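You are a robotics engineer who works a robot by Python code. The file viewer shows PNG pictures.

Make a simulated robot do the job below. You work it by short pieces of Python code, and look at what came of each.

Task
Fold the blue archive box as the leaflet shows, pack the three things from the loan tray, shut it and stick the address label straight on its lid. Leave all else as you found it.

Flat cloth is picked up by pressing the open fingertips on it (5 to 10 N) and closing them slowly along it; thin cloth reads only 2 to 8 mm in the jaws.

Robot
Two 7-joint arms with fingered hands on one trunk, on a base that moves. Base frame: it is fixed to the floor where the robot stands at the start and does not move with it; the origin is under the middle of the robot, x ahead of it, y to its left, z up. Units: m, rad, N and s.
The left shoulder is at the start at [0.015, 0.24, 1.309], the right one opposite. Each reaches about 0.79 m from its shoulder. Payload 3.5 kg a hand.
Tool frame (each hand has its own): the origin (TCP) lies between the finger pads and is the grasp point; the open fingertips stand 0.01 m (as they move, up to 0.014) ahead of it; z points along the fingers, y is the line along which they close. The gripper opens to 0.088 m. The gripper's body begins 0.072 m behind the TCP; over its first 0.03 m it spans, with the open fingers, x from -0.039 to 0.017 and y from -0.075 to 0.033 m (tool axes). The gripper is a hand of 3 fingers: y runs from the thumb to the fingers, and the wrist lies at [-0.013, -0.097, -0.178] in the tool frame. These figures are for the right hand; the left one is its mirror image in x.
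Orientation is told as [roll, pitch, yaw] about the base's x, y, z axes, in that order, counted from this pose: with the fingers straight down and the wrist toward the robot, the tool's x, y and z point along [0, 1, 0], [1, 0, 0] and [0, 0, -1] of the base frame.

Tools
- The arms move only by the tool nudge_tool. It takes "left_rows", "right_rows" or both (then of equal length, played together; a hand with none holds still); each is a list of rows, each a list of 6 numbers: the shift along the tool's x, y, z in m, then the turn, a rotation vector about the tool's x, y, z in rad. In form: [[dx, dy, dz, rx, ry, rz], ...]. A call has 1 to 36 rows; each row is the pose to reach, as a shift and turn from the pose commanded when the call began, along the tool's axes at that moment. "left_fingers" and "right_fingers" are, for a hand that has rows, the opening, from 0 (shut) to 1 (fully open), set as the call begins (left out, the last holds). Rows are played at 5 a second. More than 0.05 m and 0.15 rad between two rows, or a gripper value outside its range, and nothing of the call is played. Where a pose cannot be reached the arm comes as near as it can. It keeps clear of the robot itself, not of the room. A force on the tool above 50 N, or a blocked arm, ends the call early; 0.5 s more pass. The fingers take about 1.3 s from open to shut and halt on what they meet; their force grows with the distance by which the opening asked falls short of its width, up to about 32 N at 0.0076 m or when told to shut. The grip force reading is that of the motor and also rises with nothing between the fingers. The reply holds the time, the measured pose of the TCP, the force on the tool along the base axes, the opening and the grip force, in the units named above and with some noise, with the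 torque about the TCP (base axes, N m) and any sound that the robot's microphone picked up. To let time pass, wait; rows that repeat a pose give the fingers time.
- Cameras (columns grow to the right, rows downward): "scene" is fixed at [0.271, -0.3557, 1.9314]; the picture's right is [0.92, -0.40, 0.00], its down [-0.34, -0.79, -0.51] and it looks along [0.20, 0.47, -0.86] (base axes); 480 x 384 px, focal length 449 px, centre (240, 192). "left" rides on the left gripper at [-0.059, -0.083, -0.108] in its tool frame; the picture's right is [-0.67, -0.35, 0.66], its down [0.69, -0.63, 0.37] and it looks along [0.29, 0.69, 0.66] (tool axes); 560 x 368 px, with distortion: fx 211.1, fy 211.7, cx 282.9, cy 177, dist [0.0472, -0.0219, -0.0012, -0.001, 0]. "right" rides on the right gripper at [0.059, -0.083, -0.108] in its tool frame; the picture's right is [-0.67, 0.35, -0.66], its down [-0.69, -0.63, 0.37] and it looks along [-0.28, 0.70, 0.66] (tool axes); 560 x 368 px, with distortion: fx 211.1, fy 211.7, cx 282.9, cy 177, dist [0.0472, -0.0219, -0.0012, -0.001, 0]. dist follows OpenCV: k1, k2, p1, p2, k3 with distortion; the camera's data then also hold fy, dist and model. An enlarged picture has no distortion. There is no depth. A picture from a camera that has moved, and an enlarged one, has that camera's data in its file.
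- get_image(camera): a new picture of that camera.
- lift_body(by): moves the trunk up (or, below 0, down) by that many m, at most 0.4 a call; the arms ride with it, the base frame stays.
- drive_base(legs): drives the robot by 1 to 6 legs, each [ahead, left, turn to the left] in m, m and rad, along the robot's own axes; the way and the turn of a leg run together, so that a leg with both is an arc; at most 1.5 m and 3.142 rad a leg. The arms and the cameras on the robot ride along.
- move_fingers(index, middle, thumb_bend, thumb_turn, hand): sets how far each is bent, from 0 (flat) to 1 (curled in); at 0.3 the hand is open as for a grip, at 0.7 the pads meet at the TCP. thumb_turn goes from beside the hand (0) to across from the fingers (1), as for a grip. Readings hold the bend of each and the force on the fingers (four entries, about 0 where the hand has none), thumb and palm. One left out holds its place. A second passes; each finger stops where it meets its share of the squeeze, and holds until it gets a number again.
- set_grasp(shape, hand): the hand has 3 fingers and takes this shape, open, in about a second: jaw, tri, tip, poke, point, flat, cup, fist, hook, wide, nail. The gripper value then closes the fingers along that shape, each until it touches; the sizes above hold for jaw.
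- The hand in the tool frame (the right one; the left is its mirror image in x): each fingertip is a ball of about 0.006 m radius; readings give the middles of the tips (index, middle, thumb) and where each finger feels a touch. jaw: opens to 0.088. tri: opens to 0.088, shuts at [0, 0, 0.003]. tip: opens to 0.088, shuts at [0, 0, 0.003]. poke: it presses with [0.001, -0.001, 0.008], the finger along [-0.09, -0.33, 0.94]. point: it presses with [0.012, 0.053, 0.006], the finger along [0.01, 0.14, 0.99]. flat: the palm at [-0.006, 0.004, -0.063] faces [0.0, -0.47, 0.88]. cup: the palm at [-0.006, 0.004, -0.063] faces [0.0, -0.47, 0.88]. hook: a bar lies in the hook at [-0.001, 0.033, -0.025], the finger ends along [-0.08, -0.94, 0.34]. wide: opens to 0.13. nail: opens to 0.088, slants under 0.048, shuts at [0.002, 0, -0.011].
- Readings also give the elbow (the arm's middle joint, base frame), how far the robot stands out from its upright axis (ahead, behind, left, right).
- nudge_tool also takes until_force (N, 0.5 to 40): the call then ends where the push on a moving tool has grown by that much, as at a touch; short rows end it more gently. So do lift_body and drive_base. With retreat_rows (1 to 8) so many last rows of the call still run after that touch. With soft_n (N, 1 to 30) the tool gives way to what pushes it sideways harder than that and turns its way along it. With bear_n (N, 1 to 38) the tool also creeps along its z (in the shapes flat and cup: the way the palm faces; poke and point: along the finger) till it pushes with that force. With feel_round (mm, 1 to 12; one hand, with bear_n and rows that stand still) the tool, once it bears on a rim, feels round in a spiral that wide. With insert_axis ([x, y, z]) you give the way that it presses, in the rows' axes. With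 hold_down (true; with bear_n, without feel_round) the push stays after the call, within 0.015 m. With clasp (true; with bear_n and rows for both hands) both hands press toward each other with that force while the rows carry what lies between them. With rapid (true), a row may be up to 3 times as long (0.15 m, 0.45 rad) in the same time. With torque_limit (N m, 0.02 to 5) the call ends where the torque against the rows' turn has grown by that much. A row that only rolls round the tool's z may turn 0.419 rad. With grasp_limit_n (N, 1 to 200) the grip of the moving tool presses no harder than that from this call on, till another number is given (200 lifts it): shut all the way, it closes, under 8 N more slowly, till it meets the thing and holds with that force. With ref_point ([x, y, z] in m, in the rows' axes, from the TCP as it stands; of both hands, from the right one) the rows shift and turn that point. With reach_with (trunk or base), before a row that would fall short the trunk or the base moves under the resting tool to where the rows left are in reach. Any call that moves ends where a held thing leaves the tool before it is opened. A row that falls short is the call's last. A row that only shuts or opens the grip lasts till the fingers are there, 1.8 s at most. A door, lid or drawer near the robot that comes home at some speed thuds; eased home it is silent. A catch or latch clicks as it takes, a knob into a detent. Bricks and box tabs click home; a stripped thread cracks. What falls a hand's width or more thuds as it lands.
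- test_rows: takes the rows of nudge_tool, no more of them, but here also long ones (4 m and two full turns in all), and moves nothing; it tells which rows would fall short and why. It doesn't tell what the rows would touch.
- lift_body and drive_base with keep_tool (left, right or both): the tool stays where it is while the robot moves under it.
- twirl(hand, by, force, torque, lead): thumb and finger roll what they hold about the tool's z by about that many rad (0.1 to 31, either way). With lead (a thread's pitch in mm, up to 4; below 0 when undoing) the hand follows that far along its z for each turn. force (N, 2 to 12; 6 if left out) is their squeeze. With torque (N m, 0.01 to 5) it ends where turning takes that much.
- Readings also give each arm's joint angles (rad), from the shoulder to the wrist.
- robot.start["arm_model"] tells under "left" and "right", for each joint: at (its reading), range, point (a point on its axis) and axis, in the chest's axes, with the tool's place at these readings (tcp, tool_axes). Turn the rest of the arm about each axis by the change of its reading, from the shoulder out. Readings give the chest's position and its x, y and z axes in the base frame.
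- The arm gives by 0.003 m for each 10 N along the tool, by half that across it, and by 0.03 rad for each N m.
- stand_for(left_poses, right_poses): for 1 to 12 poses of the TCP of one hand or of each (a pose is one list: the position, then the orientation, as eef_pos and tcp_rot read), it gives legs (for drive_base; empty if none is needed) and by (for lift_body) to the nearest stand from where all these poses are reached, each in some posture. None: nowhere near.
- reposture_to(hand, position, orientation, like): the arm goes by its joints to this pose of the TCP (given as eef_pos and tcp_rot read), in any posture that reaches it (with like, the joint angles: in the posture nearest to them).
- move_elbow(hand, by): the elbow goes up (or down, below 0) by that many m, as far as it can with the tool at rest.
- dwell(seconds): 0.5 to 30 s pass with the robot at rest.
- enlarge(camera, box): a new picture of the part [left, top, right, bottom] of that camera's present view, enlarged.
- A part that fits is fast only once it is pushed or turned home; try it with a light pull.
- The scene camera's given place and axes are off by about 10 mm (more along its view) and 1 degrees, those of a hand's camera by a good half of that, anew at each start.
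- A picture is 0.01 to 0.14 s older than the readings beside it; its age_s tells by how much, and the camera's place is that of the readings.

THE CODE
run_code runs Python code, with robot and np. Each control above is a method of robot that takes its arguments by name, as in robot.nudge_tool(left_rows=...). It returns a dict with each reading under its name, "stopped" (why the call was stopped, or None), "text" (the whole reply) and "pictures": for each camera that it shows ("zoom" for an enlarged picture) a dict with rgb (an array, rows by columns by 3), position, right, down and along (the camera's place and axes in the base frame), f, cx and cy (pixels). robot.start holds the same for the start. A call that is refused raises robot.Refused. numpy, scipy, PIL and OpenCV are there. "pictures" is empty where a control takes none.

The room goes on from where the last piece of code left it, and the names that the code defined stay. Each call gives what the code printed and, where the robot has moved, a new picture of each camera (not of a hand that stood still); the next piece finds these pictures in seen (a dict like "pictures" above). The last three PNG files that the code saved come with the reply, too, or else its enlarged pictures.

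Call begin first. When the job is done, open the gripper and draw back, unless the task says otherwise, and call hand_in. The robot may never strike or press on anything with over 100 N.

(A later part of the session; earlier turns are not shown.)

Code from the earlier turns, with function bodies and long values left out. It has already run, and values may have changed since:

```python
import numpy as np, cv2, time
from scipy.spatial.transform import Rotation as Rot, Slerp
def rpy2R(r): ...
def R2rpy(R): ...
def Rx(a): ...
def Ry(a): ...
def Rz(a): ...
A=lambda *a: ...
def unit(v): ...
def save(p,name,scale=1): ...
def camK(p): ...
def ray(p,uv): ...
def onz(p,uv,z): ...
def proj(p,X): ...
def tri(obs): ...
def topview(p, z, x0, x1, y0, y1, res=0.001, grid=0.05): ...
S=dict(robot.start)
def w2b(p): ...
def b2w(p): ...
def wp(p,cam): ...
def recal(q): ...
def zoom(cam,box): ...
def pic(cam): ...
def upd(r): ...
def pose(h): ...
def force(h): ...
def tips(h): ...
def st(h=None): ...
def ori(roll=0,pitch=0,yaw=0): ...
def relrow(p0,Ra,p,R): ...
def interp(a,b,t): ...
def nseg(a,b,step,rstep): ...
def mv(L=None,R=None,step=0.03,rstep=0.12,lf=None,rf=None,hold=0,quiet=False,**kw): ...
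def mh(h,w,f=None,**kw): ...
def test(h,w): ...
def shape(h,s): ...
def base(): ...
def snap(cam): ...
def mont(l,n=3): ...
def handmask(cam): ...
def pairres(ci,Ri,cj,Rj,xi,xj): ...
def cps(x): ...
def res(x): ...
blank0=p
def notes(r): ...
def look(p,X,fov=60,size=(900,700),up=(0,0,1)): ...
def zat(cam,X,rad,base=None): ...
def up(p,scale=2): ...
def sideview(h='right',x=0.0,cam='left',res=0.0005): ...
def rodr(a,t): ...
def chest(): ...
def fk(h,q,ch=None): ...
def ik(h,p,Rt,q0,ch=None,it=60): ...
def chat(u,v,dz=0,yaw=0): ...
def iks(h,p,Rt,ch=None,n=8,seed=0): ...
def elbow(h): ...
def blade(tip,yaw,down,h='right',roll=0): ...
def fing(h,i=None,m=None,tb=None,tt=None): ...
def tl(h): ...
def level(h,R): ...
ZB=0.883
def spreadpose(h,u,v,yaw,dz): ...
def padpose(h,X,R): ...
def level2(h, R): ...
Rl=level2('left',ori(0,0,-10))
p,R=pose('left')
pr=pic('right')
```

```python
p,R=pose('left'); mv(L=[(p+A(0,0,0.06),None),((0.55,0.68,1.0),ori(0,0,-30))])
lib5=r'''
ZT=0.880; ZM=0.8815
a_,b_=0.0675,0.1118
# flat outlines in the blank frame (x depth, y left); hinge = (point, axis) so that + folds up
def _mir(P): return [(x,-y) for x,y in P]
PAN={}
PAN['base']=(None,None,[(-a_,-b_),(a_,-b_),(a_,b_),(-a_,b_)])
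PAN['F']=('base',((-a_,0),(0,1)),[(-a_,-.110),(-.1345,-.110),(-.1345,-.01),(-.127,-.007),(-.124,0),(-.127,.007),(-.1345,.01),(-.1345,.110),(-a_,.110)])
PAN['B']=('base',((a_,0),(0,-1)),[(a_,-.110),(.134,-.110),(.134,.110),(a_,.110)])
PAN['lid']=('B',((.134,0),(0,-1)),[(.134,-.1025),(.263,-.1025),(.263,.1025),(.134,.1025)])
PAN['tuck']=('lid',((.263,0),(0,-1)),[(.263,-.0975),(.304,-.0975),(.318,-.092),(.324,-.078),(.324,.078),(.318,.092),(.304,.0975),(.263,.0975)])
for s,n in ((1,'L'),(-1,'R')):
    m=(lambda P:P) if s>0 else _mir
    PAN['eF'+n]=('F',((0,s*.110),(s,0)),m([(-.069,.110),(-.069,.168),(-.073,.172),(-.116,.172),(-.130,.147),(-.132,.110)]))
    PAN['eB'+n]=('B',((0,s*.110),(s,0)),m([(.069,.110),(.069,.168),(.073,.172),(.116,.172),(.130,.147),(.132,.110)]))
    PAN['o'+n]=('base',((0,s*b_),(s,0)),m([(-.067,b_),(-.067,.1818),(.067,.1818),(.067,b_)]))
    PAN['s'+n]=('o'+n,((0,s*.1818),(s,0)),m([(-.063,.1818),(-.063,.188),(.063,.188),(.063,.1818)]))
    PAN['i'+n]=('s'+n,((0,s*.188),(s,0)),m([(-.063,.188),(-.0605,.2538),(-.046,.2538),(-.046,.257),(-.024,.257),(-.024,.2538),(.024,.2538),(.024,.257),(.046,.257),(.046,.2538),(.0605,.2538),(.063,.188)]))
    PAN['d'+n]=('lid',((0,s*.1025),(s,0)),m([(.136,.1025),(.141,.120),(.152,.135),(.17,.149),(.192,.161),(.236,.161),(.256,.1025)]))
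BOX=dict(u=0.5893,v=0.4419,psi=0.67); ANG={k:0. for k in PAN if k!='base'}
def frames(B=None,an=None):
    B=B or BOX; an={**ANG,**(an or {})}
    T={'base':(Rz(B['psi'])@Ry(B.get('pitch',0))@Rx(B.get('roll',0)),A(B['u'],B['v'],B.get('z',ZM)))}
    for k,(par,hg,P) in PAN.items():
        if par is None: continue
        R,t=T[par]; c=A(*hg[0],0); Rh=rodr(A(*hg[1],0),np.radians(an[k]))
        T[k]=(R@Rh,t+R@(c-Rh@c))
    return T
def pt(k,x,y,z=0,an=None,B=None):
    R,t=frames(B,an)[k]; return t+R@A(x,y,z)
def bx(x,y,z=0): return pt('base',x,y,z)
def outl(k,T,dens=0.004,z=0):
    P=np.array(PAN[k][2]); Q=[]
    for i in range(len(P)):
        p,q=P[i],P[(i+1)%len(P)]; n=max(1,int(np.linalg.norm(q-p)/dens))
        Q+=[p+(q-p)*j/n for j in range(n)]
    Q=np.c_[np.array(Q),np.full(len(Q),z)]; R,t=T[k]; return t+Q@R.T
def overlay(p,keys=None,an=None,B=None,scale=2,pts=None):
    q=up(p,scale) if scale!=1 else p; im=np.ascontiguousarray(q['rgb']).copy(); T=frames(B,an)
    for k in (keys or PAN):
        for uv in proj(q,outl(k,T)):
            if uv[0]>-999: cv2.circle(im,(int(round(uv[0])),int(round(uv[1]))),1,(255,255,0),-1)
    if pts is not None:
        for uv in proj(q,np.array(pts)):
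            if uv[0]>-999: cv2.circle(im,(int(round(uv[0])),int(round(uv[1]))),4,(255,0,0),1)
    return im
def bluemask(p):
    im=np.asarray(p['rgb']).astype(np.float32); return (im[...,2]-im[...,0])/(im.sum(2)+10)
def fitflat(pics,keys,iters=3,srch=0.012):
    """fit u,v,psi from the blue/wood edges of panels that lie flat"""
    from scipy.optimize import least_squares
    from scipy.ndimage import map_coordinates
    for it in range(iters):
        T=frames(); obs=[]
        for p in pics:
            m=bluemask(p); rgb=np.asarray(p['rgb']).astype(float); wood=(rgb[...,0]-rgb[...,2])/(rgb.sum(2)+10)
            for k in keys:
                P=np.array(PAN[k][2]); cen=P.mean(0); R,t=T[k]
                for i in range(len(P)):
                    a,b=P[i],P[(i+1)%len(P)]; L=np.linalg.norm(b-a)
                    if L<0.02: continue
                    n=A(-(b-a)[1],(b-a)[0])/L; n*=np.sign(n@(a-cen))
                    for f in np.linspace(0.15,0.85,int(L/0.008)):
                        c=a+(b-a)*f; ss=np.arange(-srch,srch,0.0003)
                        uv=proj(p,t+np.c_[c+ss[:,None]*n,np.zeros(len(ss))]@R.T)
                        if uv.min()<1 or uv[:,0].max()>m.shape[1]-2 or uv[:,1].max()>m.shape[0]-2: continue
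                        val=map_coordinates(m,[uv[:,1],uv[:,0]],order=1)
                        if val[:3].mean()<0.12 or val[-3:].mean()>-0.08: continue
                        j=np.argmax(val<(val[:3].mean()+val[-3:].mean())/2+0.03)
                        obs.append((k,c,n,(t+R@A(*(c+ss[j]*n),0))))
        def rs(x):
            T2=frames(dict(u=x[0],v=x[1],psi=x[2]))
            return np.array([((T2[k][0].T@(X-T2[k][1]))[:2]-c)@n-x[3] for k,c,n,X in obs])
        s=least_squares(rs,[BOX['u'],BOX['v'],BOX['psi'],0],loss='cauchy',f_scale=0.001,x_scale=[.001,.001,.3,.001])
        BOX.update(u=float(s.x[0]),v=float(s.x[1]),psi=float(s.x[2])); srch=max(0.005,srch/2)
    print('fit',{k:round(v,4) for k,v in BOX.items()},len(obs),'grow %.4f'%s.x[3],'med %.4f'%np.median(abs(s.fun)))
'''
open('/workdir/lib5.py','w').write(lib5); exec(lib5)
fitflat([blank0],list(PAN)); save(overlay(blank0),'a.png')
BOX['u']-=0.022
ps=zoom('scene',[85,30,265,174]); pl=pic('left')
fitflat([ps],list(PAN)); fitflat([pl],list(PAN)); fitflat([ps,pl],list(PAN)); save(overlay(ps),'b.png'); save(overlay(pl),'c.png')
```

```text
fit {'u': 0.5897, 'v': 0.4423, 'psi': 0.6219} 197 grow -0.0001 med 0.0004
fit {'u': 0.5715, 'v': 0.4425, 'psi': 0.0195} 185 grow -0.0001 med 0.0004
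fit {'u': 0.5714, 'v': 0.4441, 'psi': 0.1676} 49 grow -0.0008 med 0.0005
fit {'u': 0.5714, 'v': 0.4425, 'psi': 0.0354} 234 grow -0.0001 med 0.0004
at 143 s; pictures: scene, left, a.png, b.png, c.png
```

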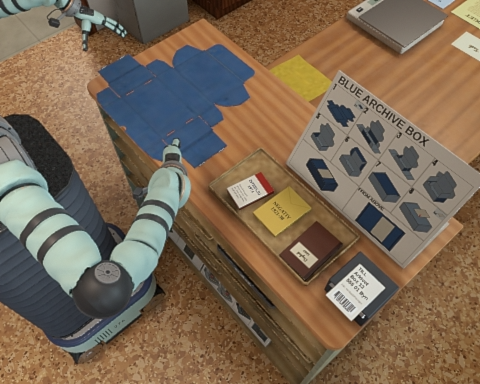

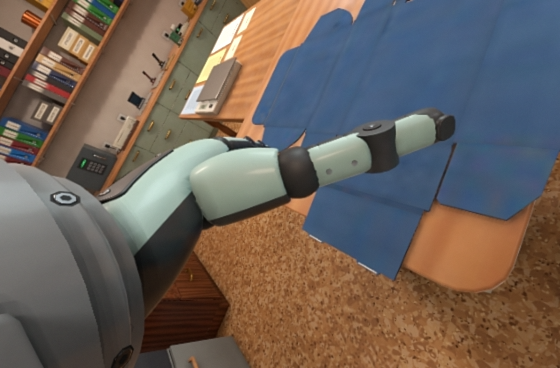

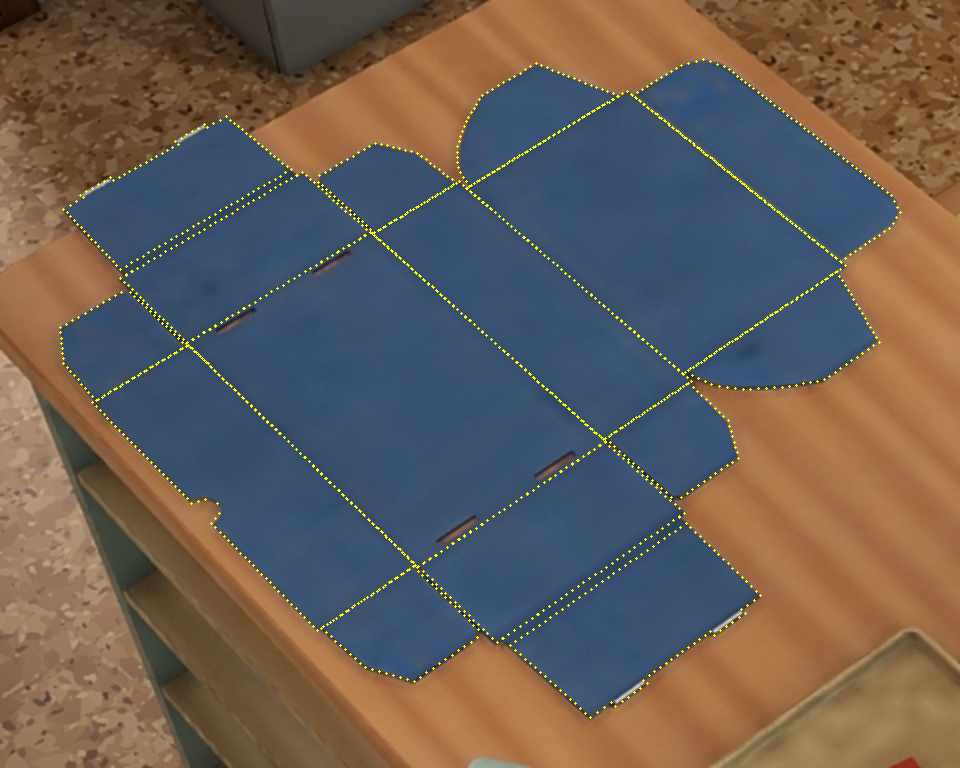

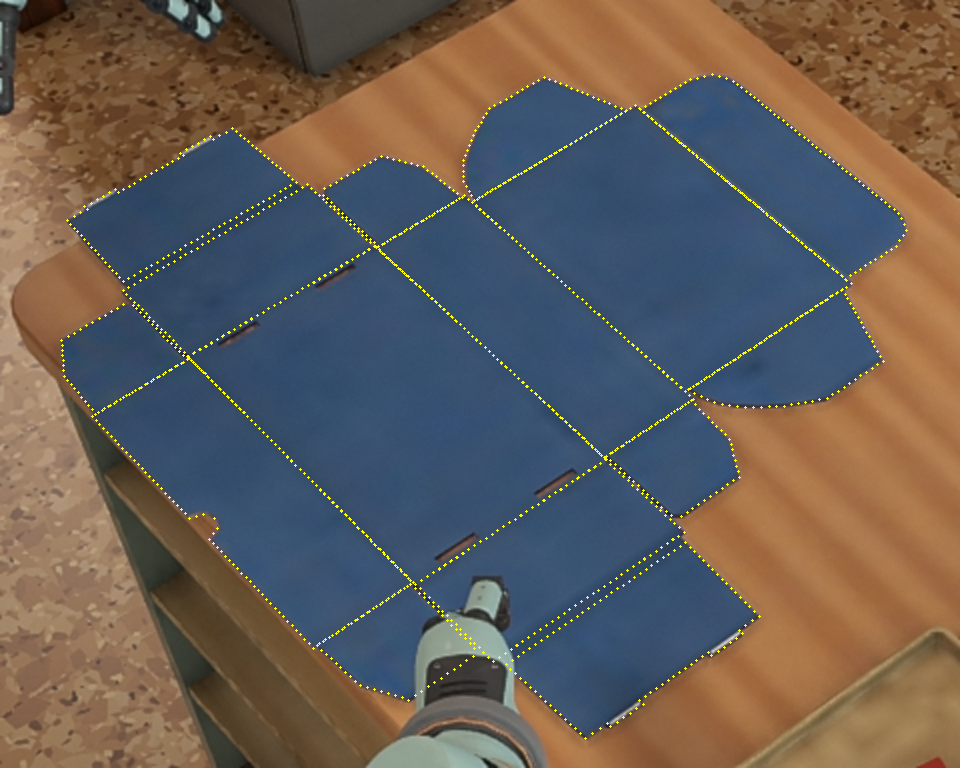

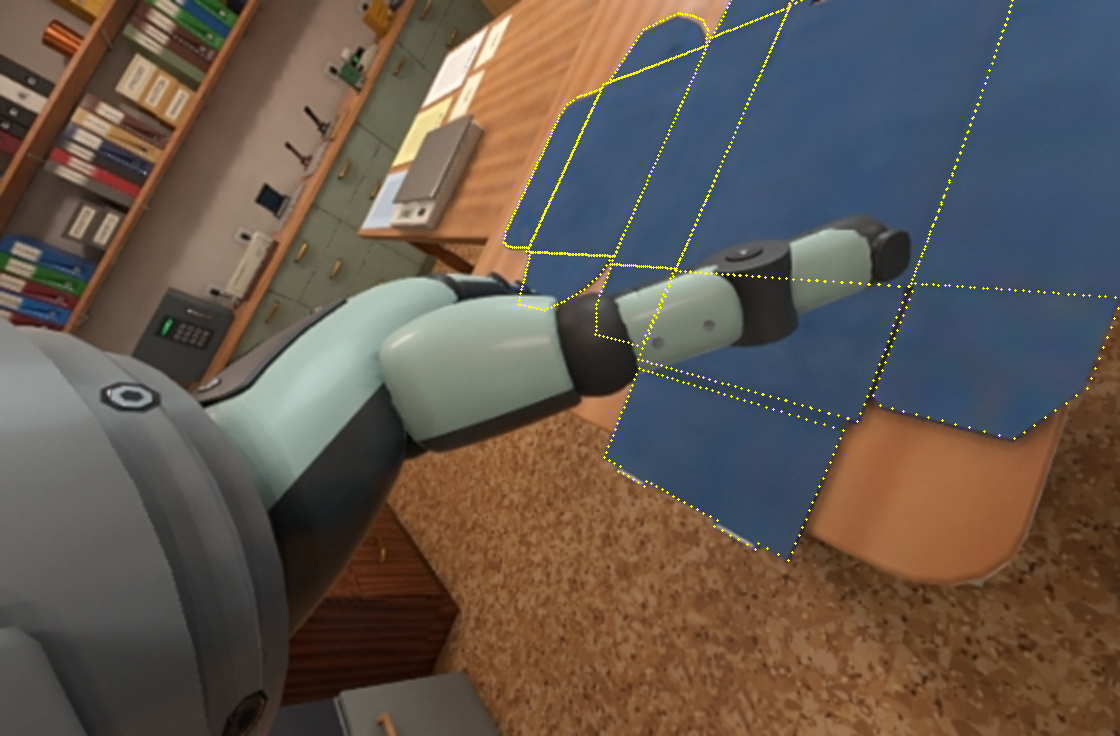

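```python
shape('left','poke'); shape('right','poke'); print(tl('left')[0],tl('right')[0])
def tp(h,X,R,i=0): return np.array(X,float)-R@tl(h)[i],R
Rl=ori(0,-10,-10); Rr=ori(0,-10,10)
XL=bx(0.078,0.208); XR=bx(0.078,-0.215)
def zz(X,z): return A(X[0],X[1],z)
mv(L=[tp('left',zz(XL,0.96),Rl),tp('left',zz(XL,0.897),Rl)],R=[tp('right',zz(XR,0.96),Rr),tp('right',zz(XR,0.897),Rr)])
mv(L=tp('left',zz(XL,0.88),Rl),step=0.002,until_force=2); mv(R=tp('right',zz(XR,0.88),Rr),step=0.002,until_force=2)
print(tips('left')[0],tips('right')[0]); st()
pl_,_=pose('left'); pr_,_=pose('right')
mv(L=(pl_+A(-0.052,0,0),None),R=(pr_+A(-0.052,0,0),None),step=0.004); st(); print(tips('left')[0],tips('right')[0])
pl_,_=pose('left'); pr_,_=pose('right')
mv(L=[(pl_+A(0.005,0,0.005),None),(pl_+A(0.0,0,0.08),None)],R=[(pr_+A(0.005,0,0.005),None),(pr_+A(0.0,0,0.08),None)])
mv(R=((0.45,0.05,1.02),ori(0,-10,40)))
BOX['u']-=0.04
ps=zoom('scene',[85,30,265,174]); fitflat([ps],list(PAN)); save(overlay(ps),'a.png')
```

```text
[-0.0022  0.0012  0.0036] [0.0011 0.0055 0.004 ]
   left off target by 0.0032 m 0.2 deg
  > stopped in row 9 (left hand): the force on the tool changed by as much as was asked; the commanded pose now lies on the row's line, as far along as the tool got
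   left off target by 0.0049 m 0.2 deg
  > stopped in row 8 (right hand): the force on the tool changed by as much as was asked; the commanded pose now lies on the row's line, as far along as the tool got
   right off target by 0.0055 m 0.4 deg
[0.6474 0.6513 0.8865] [0.6465 0.2275 0.8861]
left p [0.647  0.6532 0.8882] rpy [  0.1 -10.1 -10. ] F [0.3 0.9 1.2] w 0.0002 g 0.0 ff [1.2, 0.1, 0.0, 0.0, 0.1, 0.0]
right p [0.6476 0.2253 0.8882] rpy [-0.3 -9.9 10.1] F [-0.5  0.3 -0.2] w 0.0 g 0.0 ff [0.0, 0.0, 0.0, 0.1, 0.0, 0.1]
left p [0.5936 0.6547 0.8877] rpy [  0.1 -10.3 -10. ] F [0.1 0.5 0. ] w 0.0002 g 0.1 ff [0.4, 0.1, 0.0, 0.0, 0.1, 0.0]
right p [0.5958 0.224  0.8879] rpy [-0.3 -9.9 10.1] F [ 0.2  0.5 -0.1] w 0.0 g 0.1 ff [0.1, 0.0, 0.0, 0.0, 0.1, 0.1]
[0.5927 0.6522 0.8863] [0.5961 0.2259 0.8856]
fit {'u': 0.5251, 'v': 0.4414, 'psi': 0.3369} 173 grow -0.0002 med 0.0003
at 161 s; pictures: scene, right, left, a.png
```

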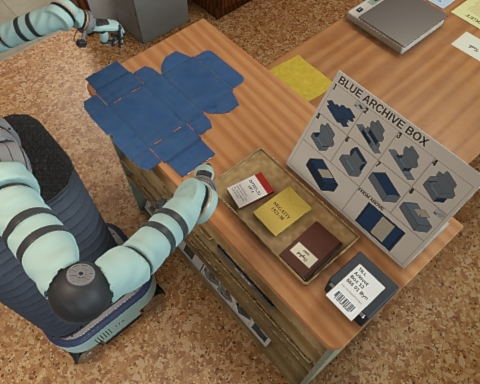

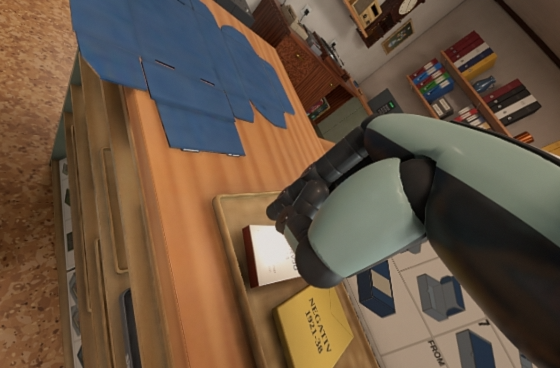

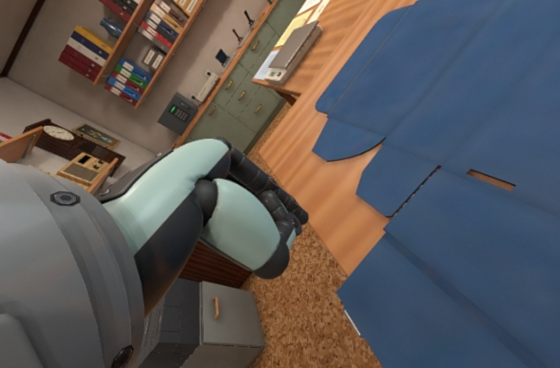

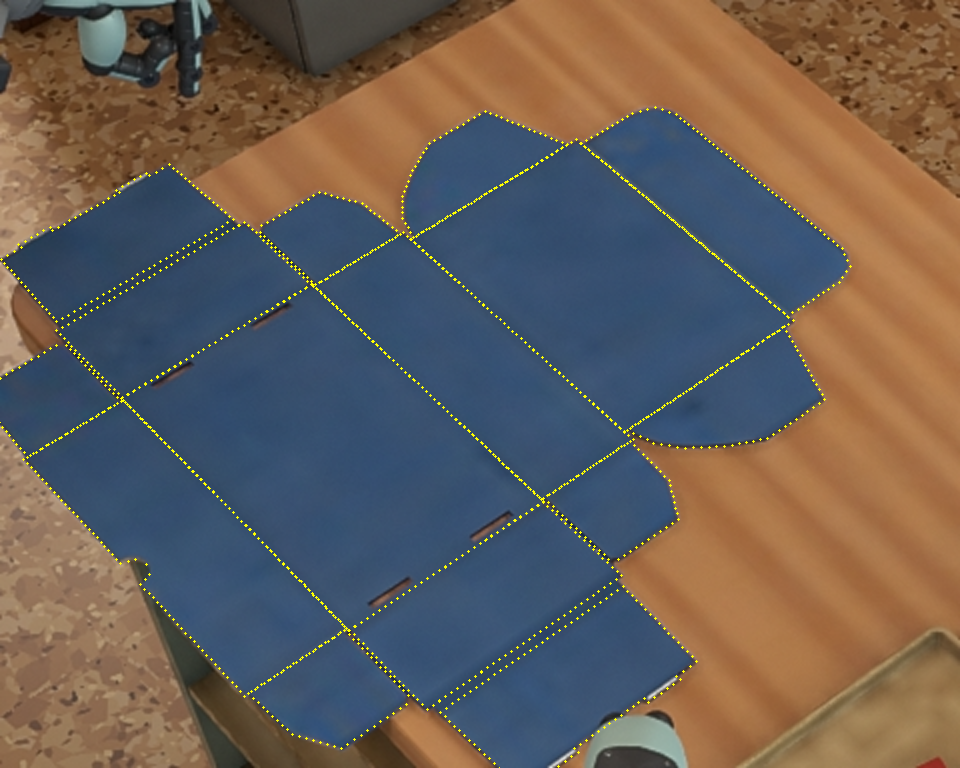

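```python
def holdat(h,X,R,n=8,via=None,i=0):
    X=np.array(X,float)
    mh(h,([via] if via else [])+[tp(h,zz(X,0.98),R,i),tp(h,zz(X,0.899),R,i)],step=0.025)
    mh(h,tp(h,zz(X,0.88),R,i),step=0.002,until_force=3,quiet=True)
    mh(h,(None,None),hold=4,bear_n=n,hold_down=True,quiet=True); st(h); print('  tip',tips(h)[i])
holdat('left',bx(0.015,0.0),ori(0,-15,-80))
shape('right','flat'); print(tl('right'))
def bl(yaw,down,roll=0): return Rz(yaw)@Ry(down)@Rx(roll)@ori(0,-47,0)
def wallpt(k,r,y,th,d=0.0075,an=None):
    x=(-a_-r) if k=='F' else (a_+r)
    return pt(k,x,y,-d,{**(an or {}),k:th})
Rb=bl(55,-3)
W=[tp('right',(0.36,0.25,0.98),bl(55,10),1),tp('right',(0.37,0.36,0.86),Rb,1)]+[tp('right',wallpt('F',0.045,-0.02,t),Rb,1) for t in (-15,30,60,90,120)]
print(test('right',W))
```

```text
left off target by 0.0055 m 0.0 deg
left p [0.5417 0.442  0.8909] rpy [  0.1 -15.4 -80. ] F [ 1.2 -0.2  7.4] w 0.0002 g 0.0 ff [7.8, 0.0, 0.0, 0.0, 0.0, 0.0]
  tip [0.5412 0.4382 0.8887]
[[ 0.0078  0.0791 -0.0187]
 [-0.0089  0.0862 -0.0133]
 [ 0.0362  0.0448 -0.0386]]
every row is in reach
right fingertips at the last pose, as now bent (base frame): [[0.3, 0.547, 0.92], [0.319, 0.55, 0.922], [0.262, 0.52, 0.907]]
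at 169 s; pictures: scene, left
```

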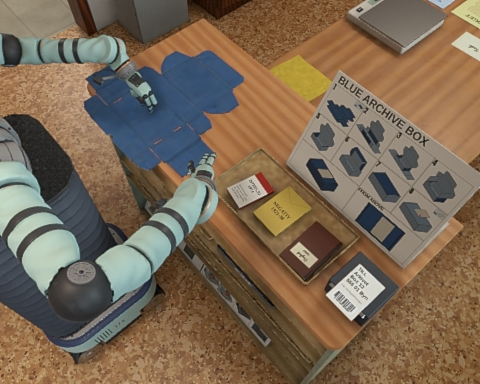

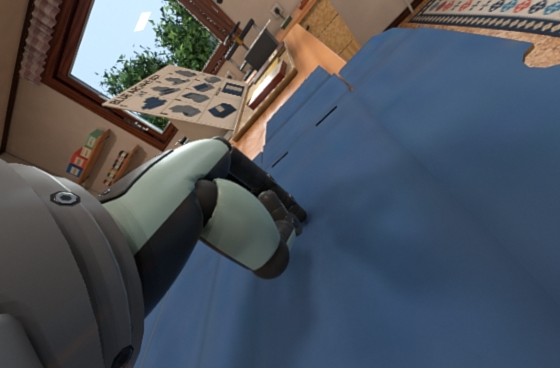

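```python
r=mv(R=W[:2],step=0.03); print(tips('right'))
if not r['stopped']:
    mv(R=W[2],step=0.01); print(tips('right')); st()
    for t0,t1 in ((-10,15),(20,40),(45,60)):
        mv(R=[tp('right',wallpt('F',0.045,-0.02,t),Rb,1) for t in range(t0,t1+1,5)],step=0.01,hold=2); print(t1,tips('right')[1]); st()
    ps=zoom('scene',[70,50,230,178]); save(overlay(ps,an={'F':60}),'a.png')
    mv(R=[tp('right',wallpt('F',0.045,-0.02,t),Rb,1) for t in range(55,-16,-10)],step=0.01,hold=2)
    ps=zoom('scene',[70,50,230,178]); save(overlay(ps,an={'F':30}),'b.png')
```

```text
[[0.3509 0.3646 0.8595]
 [0.3712 0.3608 0.8628]
 [0.3113 0.3486 0.8449]]
[[0.3963 0.4225 0.8621]
 [0.4166 0.4187 0.8654]
 [0.3567 0.4065 0.8475]]
left p [0.5415 0.4421 0.8895] rpy [ -0.  -15.1 -80.1] F [-0.9 -1.8  8.5] w 0.0002 g 0.1 ff [8.7, 0.0, 0.1, 0.1, 0.1, 0.0]
right p [0.3838 0.3874 0.7868] rpy [ -0.1 -50.   55.1] F [ 0.4 -0.3  0.1] w 0.0 g 0.0 ff [0.1, 0.1, 0.0, 0.0, 0.0, 0.0]
15 [0.4142 0.4232 0.8836]
left p [0.5412 0.4424 0.891 ] rpy [ -0.  -15.1 -80.1] F [ 0.3 -0.9  9. ] w 0.0002 g 0.0 ff [8.6, 0.0, 0.0, 0.0, 0.0, 0.0]
right p [0.38   0.3905 0.8066] rpy [ -0.1 -49.4  55.1] F [-0.5  1.3 -2.8] w 0.0 g 0.1 ff [0.1, 3.3, 0.1, 0.0, 0.0, 0.0]
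40 [0.4158 0.4201 0.9091]
left p [0.5437 0.4427 0.8968] rpy [  0.1 -15.1 -80.1] F [ 2.9 -1.3  9.6] w 0.0002 g 0.1 ff [10.0, 0.1, 0.0, 0.0, 0.0, 0.0]
right p [0.3839 0.3888 0.8284] rpy [ -0.1 -50.2  55. ] F [-2.4  0.7 -4.7] w 0.0 g 0.0 ff [0.0, 4.7, 0.0, 0.1, 0.0, 0.0]
60 [0.4289 0.4184 0.9142]
left p [0.5424 0.4423 0.9012] rpy [  0.2 -15.1 -80.1] F [3.1 1.5 9.2] w 0.0002 g 0.0 ff [8.8, 0.0, 0.0, 0.0, 0.1, 0.1]
right p [0.3957 0.3877 0.8362] rpy [ -0.1 -50.5  55.3] F [-4.4 -2.  -3. ] w 0.0 g 0.1 ff [0.0, 5.1, 0.0, 0.0, 0.0, 0.0]
at 183 s; pictures: scene, right, a.png, b.png
```

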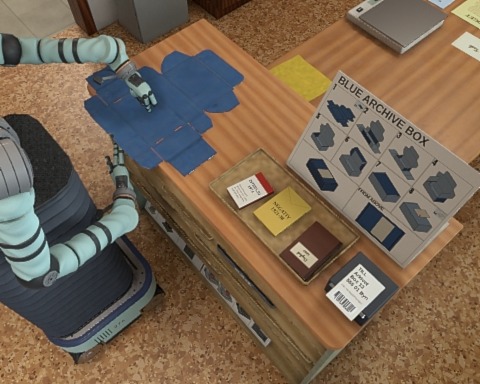

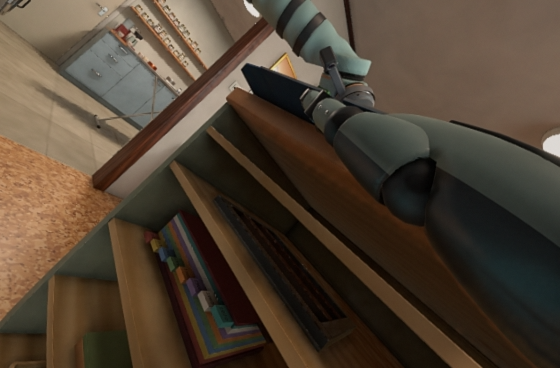

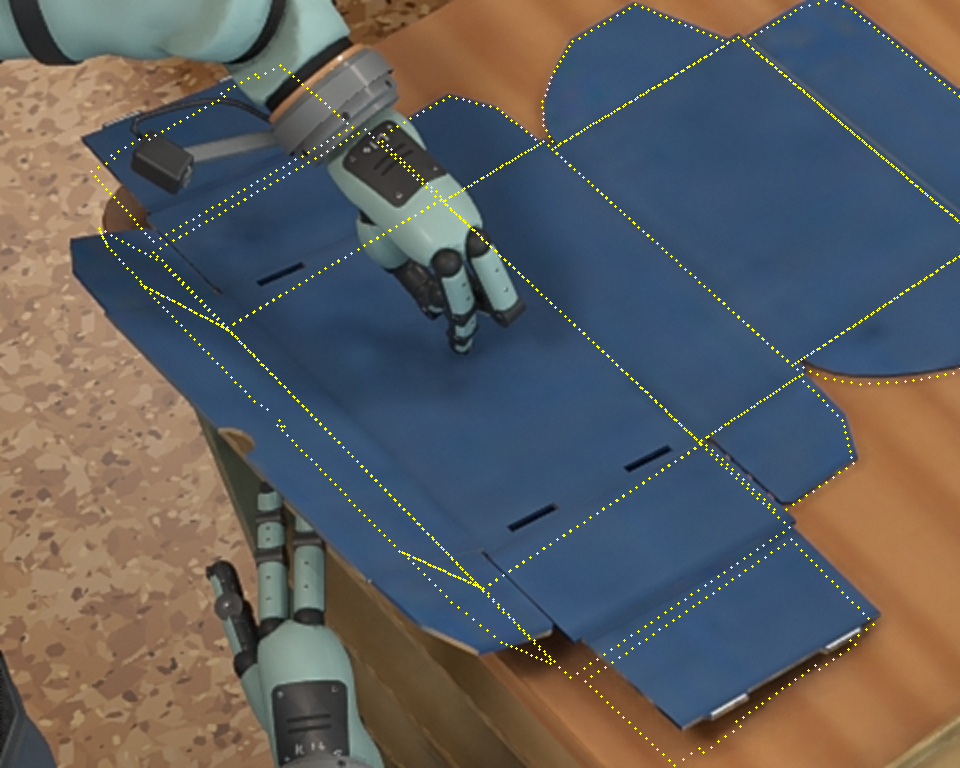

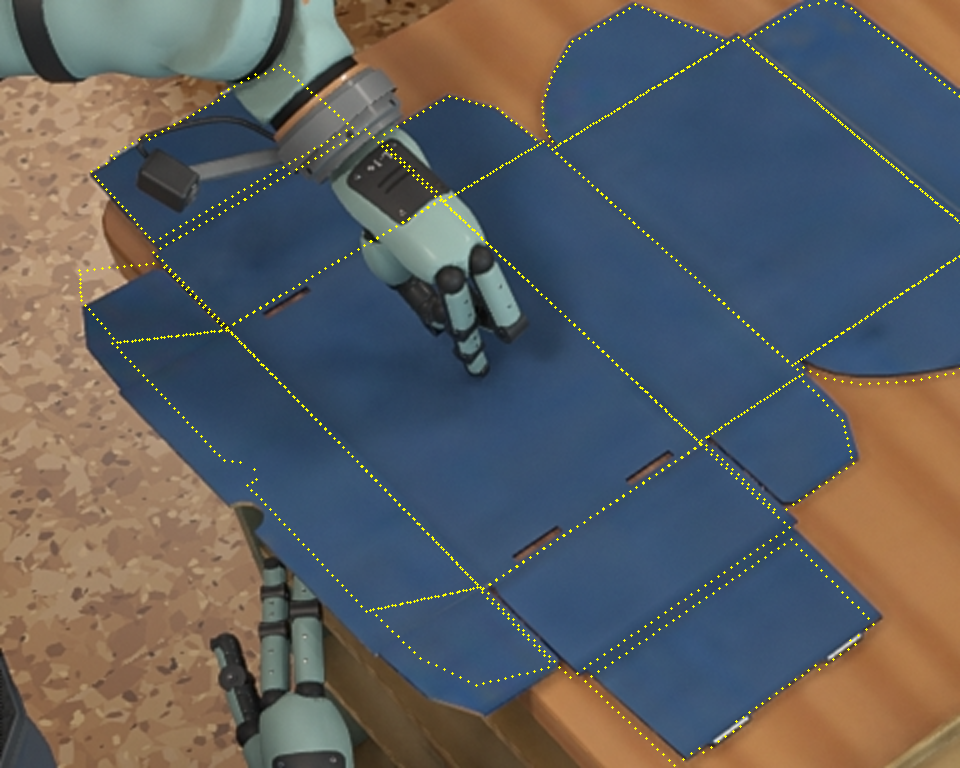

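```python
p,R=pose('left'); mv(L=(p+A(0,0,0.02),None))
ps=zoom('scene',[70,30,270,190]); fitflat([ps],[k for k in PAN if k not in('F','eFL','eFR')])
Rl=Ry(10)@ori(0,-15,-80)
def holdat(h,X,R,n=8,via=None,i=0,z0=0.98,keep=False):
    X=np.array(X,float)
    mh(h,([via] if via else [])+[tp(h,zz(X,z0),R,i),tp(h,zz(X,0.897),R,i)],step=0.025)
    mh(h,tp(h,zz(X,0.88),R,i),step=0.002,until_force=3,quiet=True)
    mh(h,(None,None),hold=5,bear_n=n,quiet=True,**({'hold_down':True} if keep else {})); st(h); print('  tip',tips(h)[i])
holdat('left',bx(-0.04,0.0),Rl,n=16,z0=0.91)
def ff(h): return S[h+'_finger forces']
for t in (0,8,16,24,32,40,48):
    r=mv(R=tp('right',wallpt('F',0.048,-0.02,t),Rb,1),step=0.005,hold=2,quiet=True); print(t,tips('right')[1],np.round(force('right'),1),ff('right')[:2],'L',tips('left')[0],np.round(force('left'),1),notes(r))
    if np.linalg.norm(force('right'))>12: break
ps=zoom('scene',[70,50,230,178]); save(overlay(ps,an={'F':t}),'a.png')
```

```text
left off target by 0.0032 m 0.3 deg
fit {'u': 0.5277, 'v': 0.4413, 'psi': 1.1339} 134 grow -0.0002 med 0.0004
left p [0.4897 0.4396 0.8899] rpy [ -9.9 -13.6 -77.7] F [ 2.1 -1.2 17.1] w 0.0002 g 0.0 ff [16.9, 0.1, 0.1, 0.0, 0.0, 0.0]
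  tip [0.4875 0.4374 0.8876]
0 [0.4124 0.4183 0.8738] [ 0.6 -0.9  0.4] [0.0, 0.0] L [0.4876 0.437  0.8879] [ 1.6 -0.6 17.8] 
8 [0.4119 0.4195 0.8796] [-0.4  0.1 -0.9] [0.1, 1.1] L [0.4885 0.4383 0.8869] [ 1.9 -1.2 17. ] 
16 [0.415  0.4217 0.8863] [ 0.4  0.6 -3.9] [0.0, 3.7] L [0.4886 0.4384 0.8869] [ 1.1 -0.6 15.6] 
24 [0.4139 0.4164 0.8933] [ 1.   1.  -5.4] [0.0, 5.2] L [0.4888 0.4393 0.8878] [ 0.8 -2.3 14.7] 
32 [0.4146 0.4194 0.9062] [-1.4 -0.4 -5.8] [0.0, 5.6] L [0.4895 0.4405 0.888 ] [ 1.1 -1.4 13.9] 
40 [0.414  0.4198 0.9096] [-4.7 -1.  -1.9] [0.1, 4.4] L [0.4873 0.4389 0.8875] [ 0.7  2.5 14.8] 
48 [0.4243 0.4192 0.9116] [-6.1 -0.2 -1.9] [0.0, 5.6] L [0.49   0.4382 0.8892] [ 1.7  3.9 15.2]
at 197 s; pictures: scene, right, left, a.png
```

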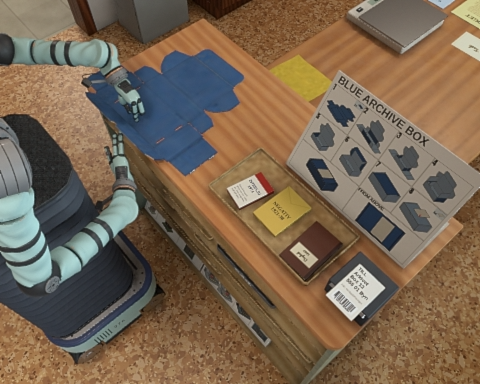

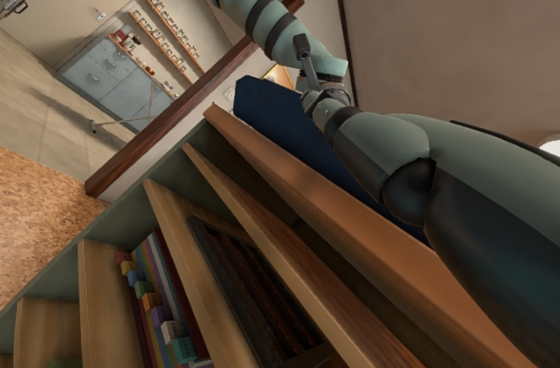

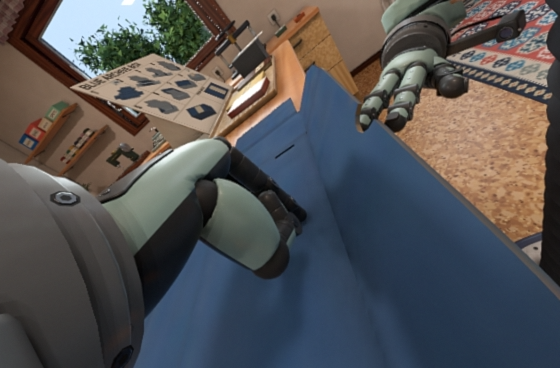

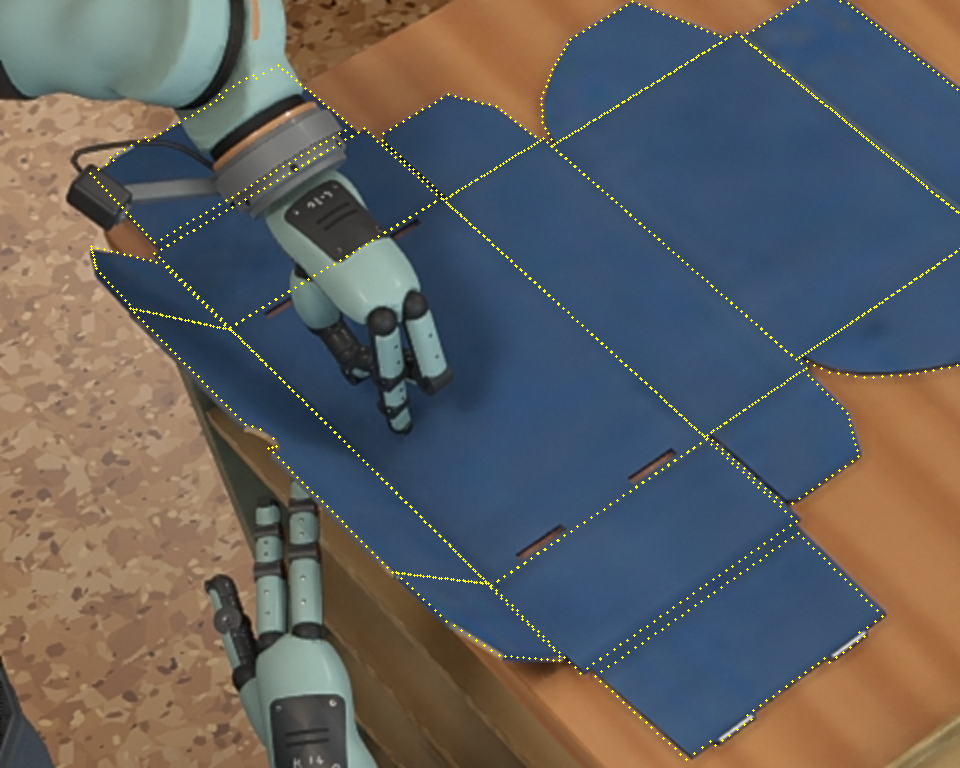

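```python
mv(L=(None,None),hold=4,bear_n=19,quiet=True); st('left')
for t in (56,64,72,80,88,96):
    r=mv(R=tp('right',wallpt('F',0.048,-0.028,t),Rb,1),step=0.005,hold=2,quiet=True); print(t,tips('right')[1],np.round(force('right'),1),ff('right')[:2],'L',tips('left')[0],np.round(force('left'),1),notes(r))
    if np.linalg.norm(force('right'))>12: break
ps=zoom('scene',[70,50,230,178]); save(overlay(ps,an={'F':t}),'a.png')
mv(R=[tp('right',wallpt('F',0.048,-0.028,t),Rb,1) for t in (80,65,50,35)],step=0.01,hold=2)
ps=zoom('scene',[70,50,230,178]); save(overlay(ps,an={'F':65}),'b.png')
pl=pic('left'); save(overlay(pl,an={'F':65}),'c.png')
```

```text
left p [0.4901 0.4415 0.8905] rpy [ -9.7 -13.7 -77.7] F [ 1.9  4.  21.6] w 0.0002 g 0.1 ff [20.8, 0.0, 0.0, 0.0, 0.1, 0.0]
56 [0.4262 0.4119 0.913 ] [-2.7  2.4 -3.9] [0.0, 5.0] L [0.4902 0.4376 0.8891] [ 1.2  4.2 21. ] 
64 [0.4349 0.4126 0.9249] [-2.4  0.6 -2.5] [0.1, 4.3] L [0.4901 0.4379 0.8891] [ 2.7  4.  20.6] 
72 [0.4349 0.408  0.9317] [-2.5  1.1 -3. ] [0.1, 3.8] L [0.4902 0.4378 0.8891] [ 2.   4.5 21.6] 
80 [0.4474 0.4121 0.9253] [-3.5 -0.2  0. ] [0.1, 3.5] L [0.4901 0.4378 0.8891] [ 2.1  4.2 20.8] 
88 [0.451  0.4163 0.9203] [-5.1 -0.2 -1.1] [0.0, 4.5] L [0.4901 0.4378 0.8891] [ 2.   5.7 20.1] 
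96 [0.4613 0.4089 0.9362] [-2.8 -0.3 -1.4] [0.1, 3.0] L [0.4901 0.4377 0.8891] [ 1.2  4.9 21.5] 
   right off target by 0.0044 m 0.5 deg
at 211 s; pictures: scene, right, a.png, b.png, c.png
```

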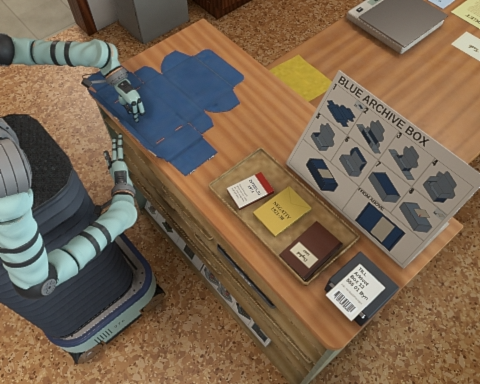

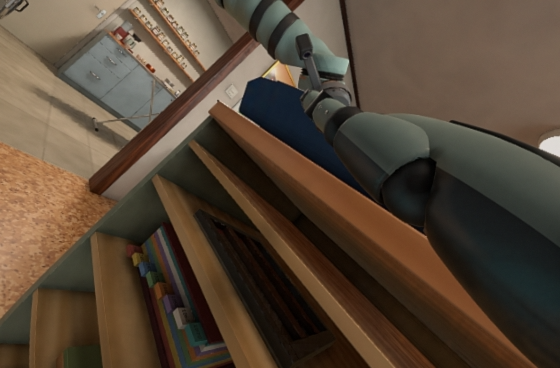

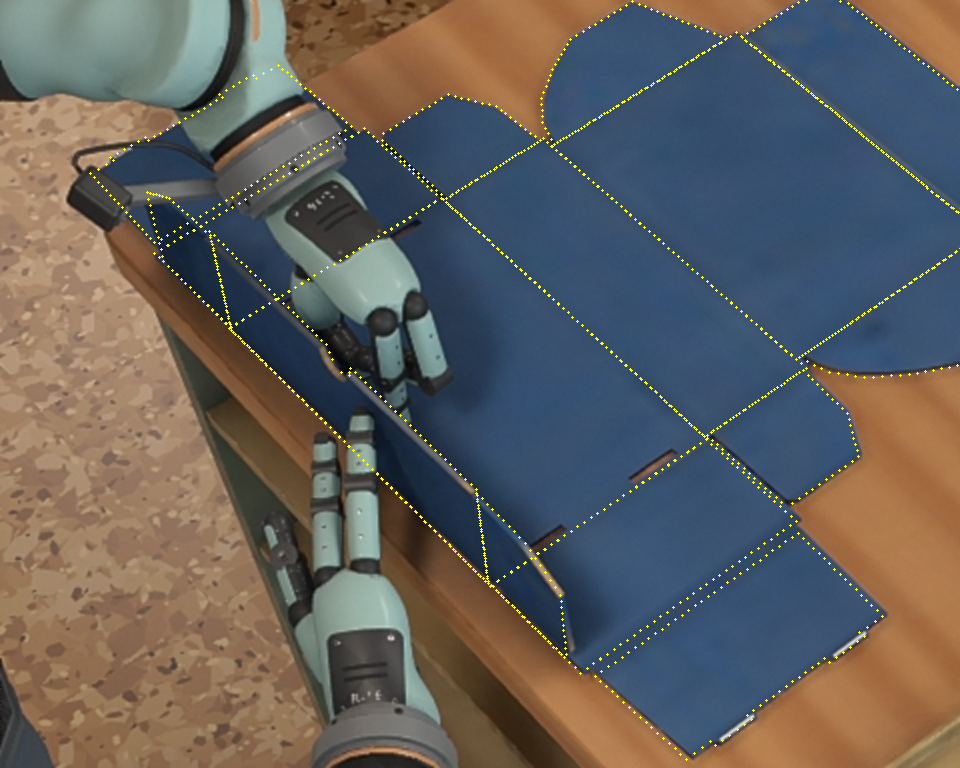

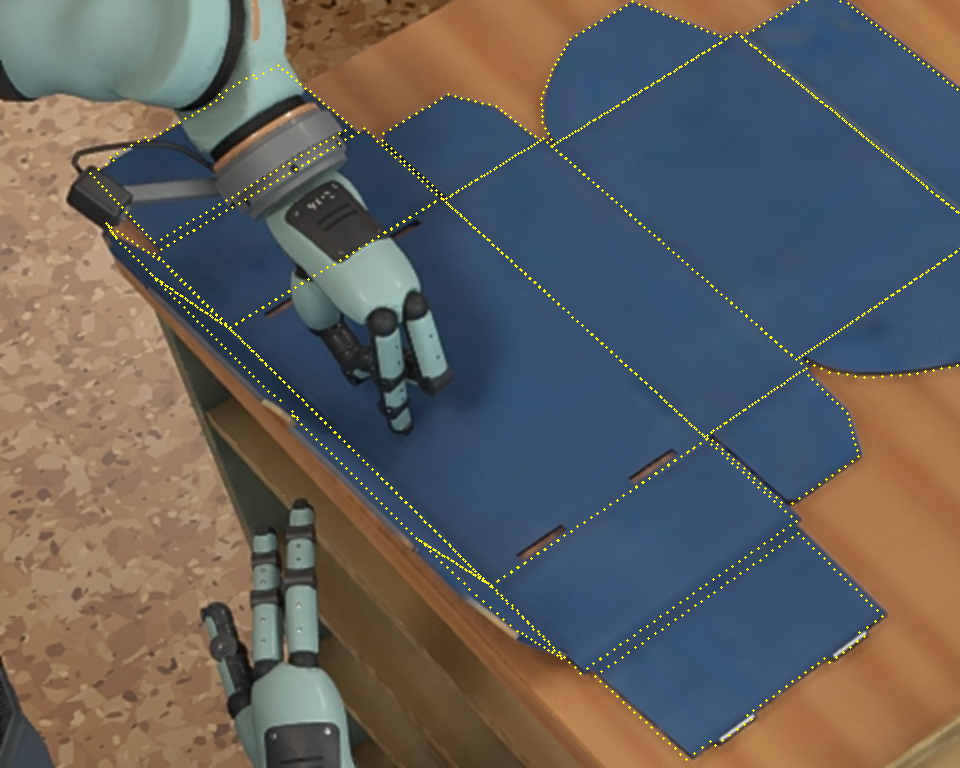

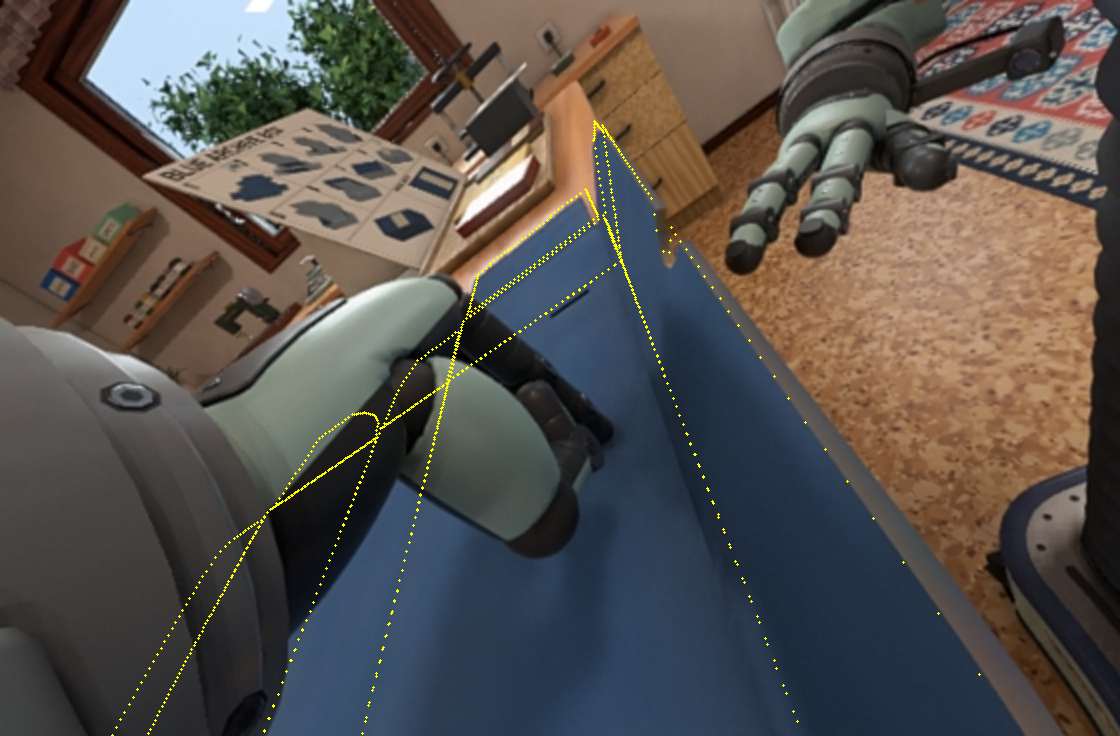

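```python
p,R=pose('left'); mv(L=(p+A(0,0,0.02),None))
Rl=Ry(5)@ori(0,-15,-80)
holdat('left',bx(0.018,0.0),Rl,n=18,z0=0.91)
Rb=bl(42,15)
mv(R=tp('right',wallpt('F',0.046,-0.035,45),Rb,1),step=0.01)
mv(R=[tp('right',wallpt('F',0.046,-0.035,t),Rb,1) for t in range(55,96,8)],step=0.006); st()
for t in (104,113,122):
    r=mv(R=tp('right',wallpt('F',0.046,-0.035,t),Rb,1),step=0.004,hold=2,quiet=True); print(t,tips('right')[1],np.round(force('right'),1),ff('right')[:2],'L',tips('left')[0],np.round(force('left'),1),notes(r))
    if np.linalg.norm(force('right'))>12: break
ps=zoom('scene',[70,50,230,178]); save(overlay(ps,an={'F':t}),'a.png')
mv(R=[tp('right',wallpt('F',0.046,-0.035,t),Rb,1) for t in (110,95,80,65,50)],step=0.01,hold=2)
ps=zoom('scene',[70,50,230,178]); save(overlay(ps,an={'F':88}),'b.png')
```

```text
left off target by 0.0094 m 0.7 deg
left p [0.5474 0.4424 0.8893] rpy [ -5.2 -14.5 -78.4] F [ 1.8 -1.1 17.6] w 0.0002 g 0.0 ff [16.9, 0.0, 0.1, 0.0, 0.0, 0.0]
  tip [0.545  0.4412 0.8874]
left p [0.5466 0.4446 0.8908] rpy [ -5.1 -14.4 -78.4] F [ 1.3 -1.3 17.9] w 0.0002 g 0.0 ff [18.3, 0.0, 0.0, 0.0, 0.0, 0.0]
right p [0.4005 0.3666 0.8669] rpy [ -0.5 -32.1  42.4] F [-3.6  0.5 -1. ] w 0.0 g 0.1 ff [0.0, 3.1, 0.0, 0.0, 0.0, 0.0]
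104 [0.4656 0.4048 0.9278] [-4.1 -0.1 -0.4] [0.0, 3.7] L [0.5442 0.4414 0.8877] [ 1.8 -2.7 16.5] 
113 [0.4729 0.4047 0.929 ] [-3.4  0.1  0.1] [0.0, 3.6] L [0.5444 0.4412 0.8876] [ 2.7 -3.  16. ] 
122 [0.4792 0.4052 0.9264] [-3.4  0.4  2.1] [0.0, 3.9] L [0.5443 0.4415 0.8876] [ 1.6 -1.4 16.5]
at 227 s; pictures: scene, right, left, a.png, b.png
```

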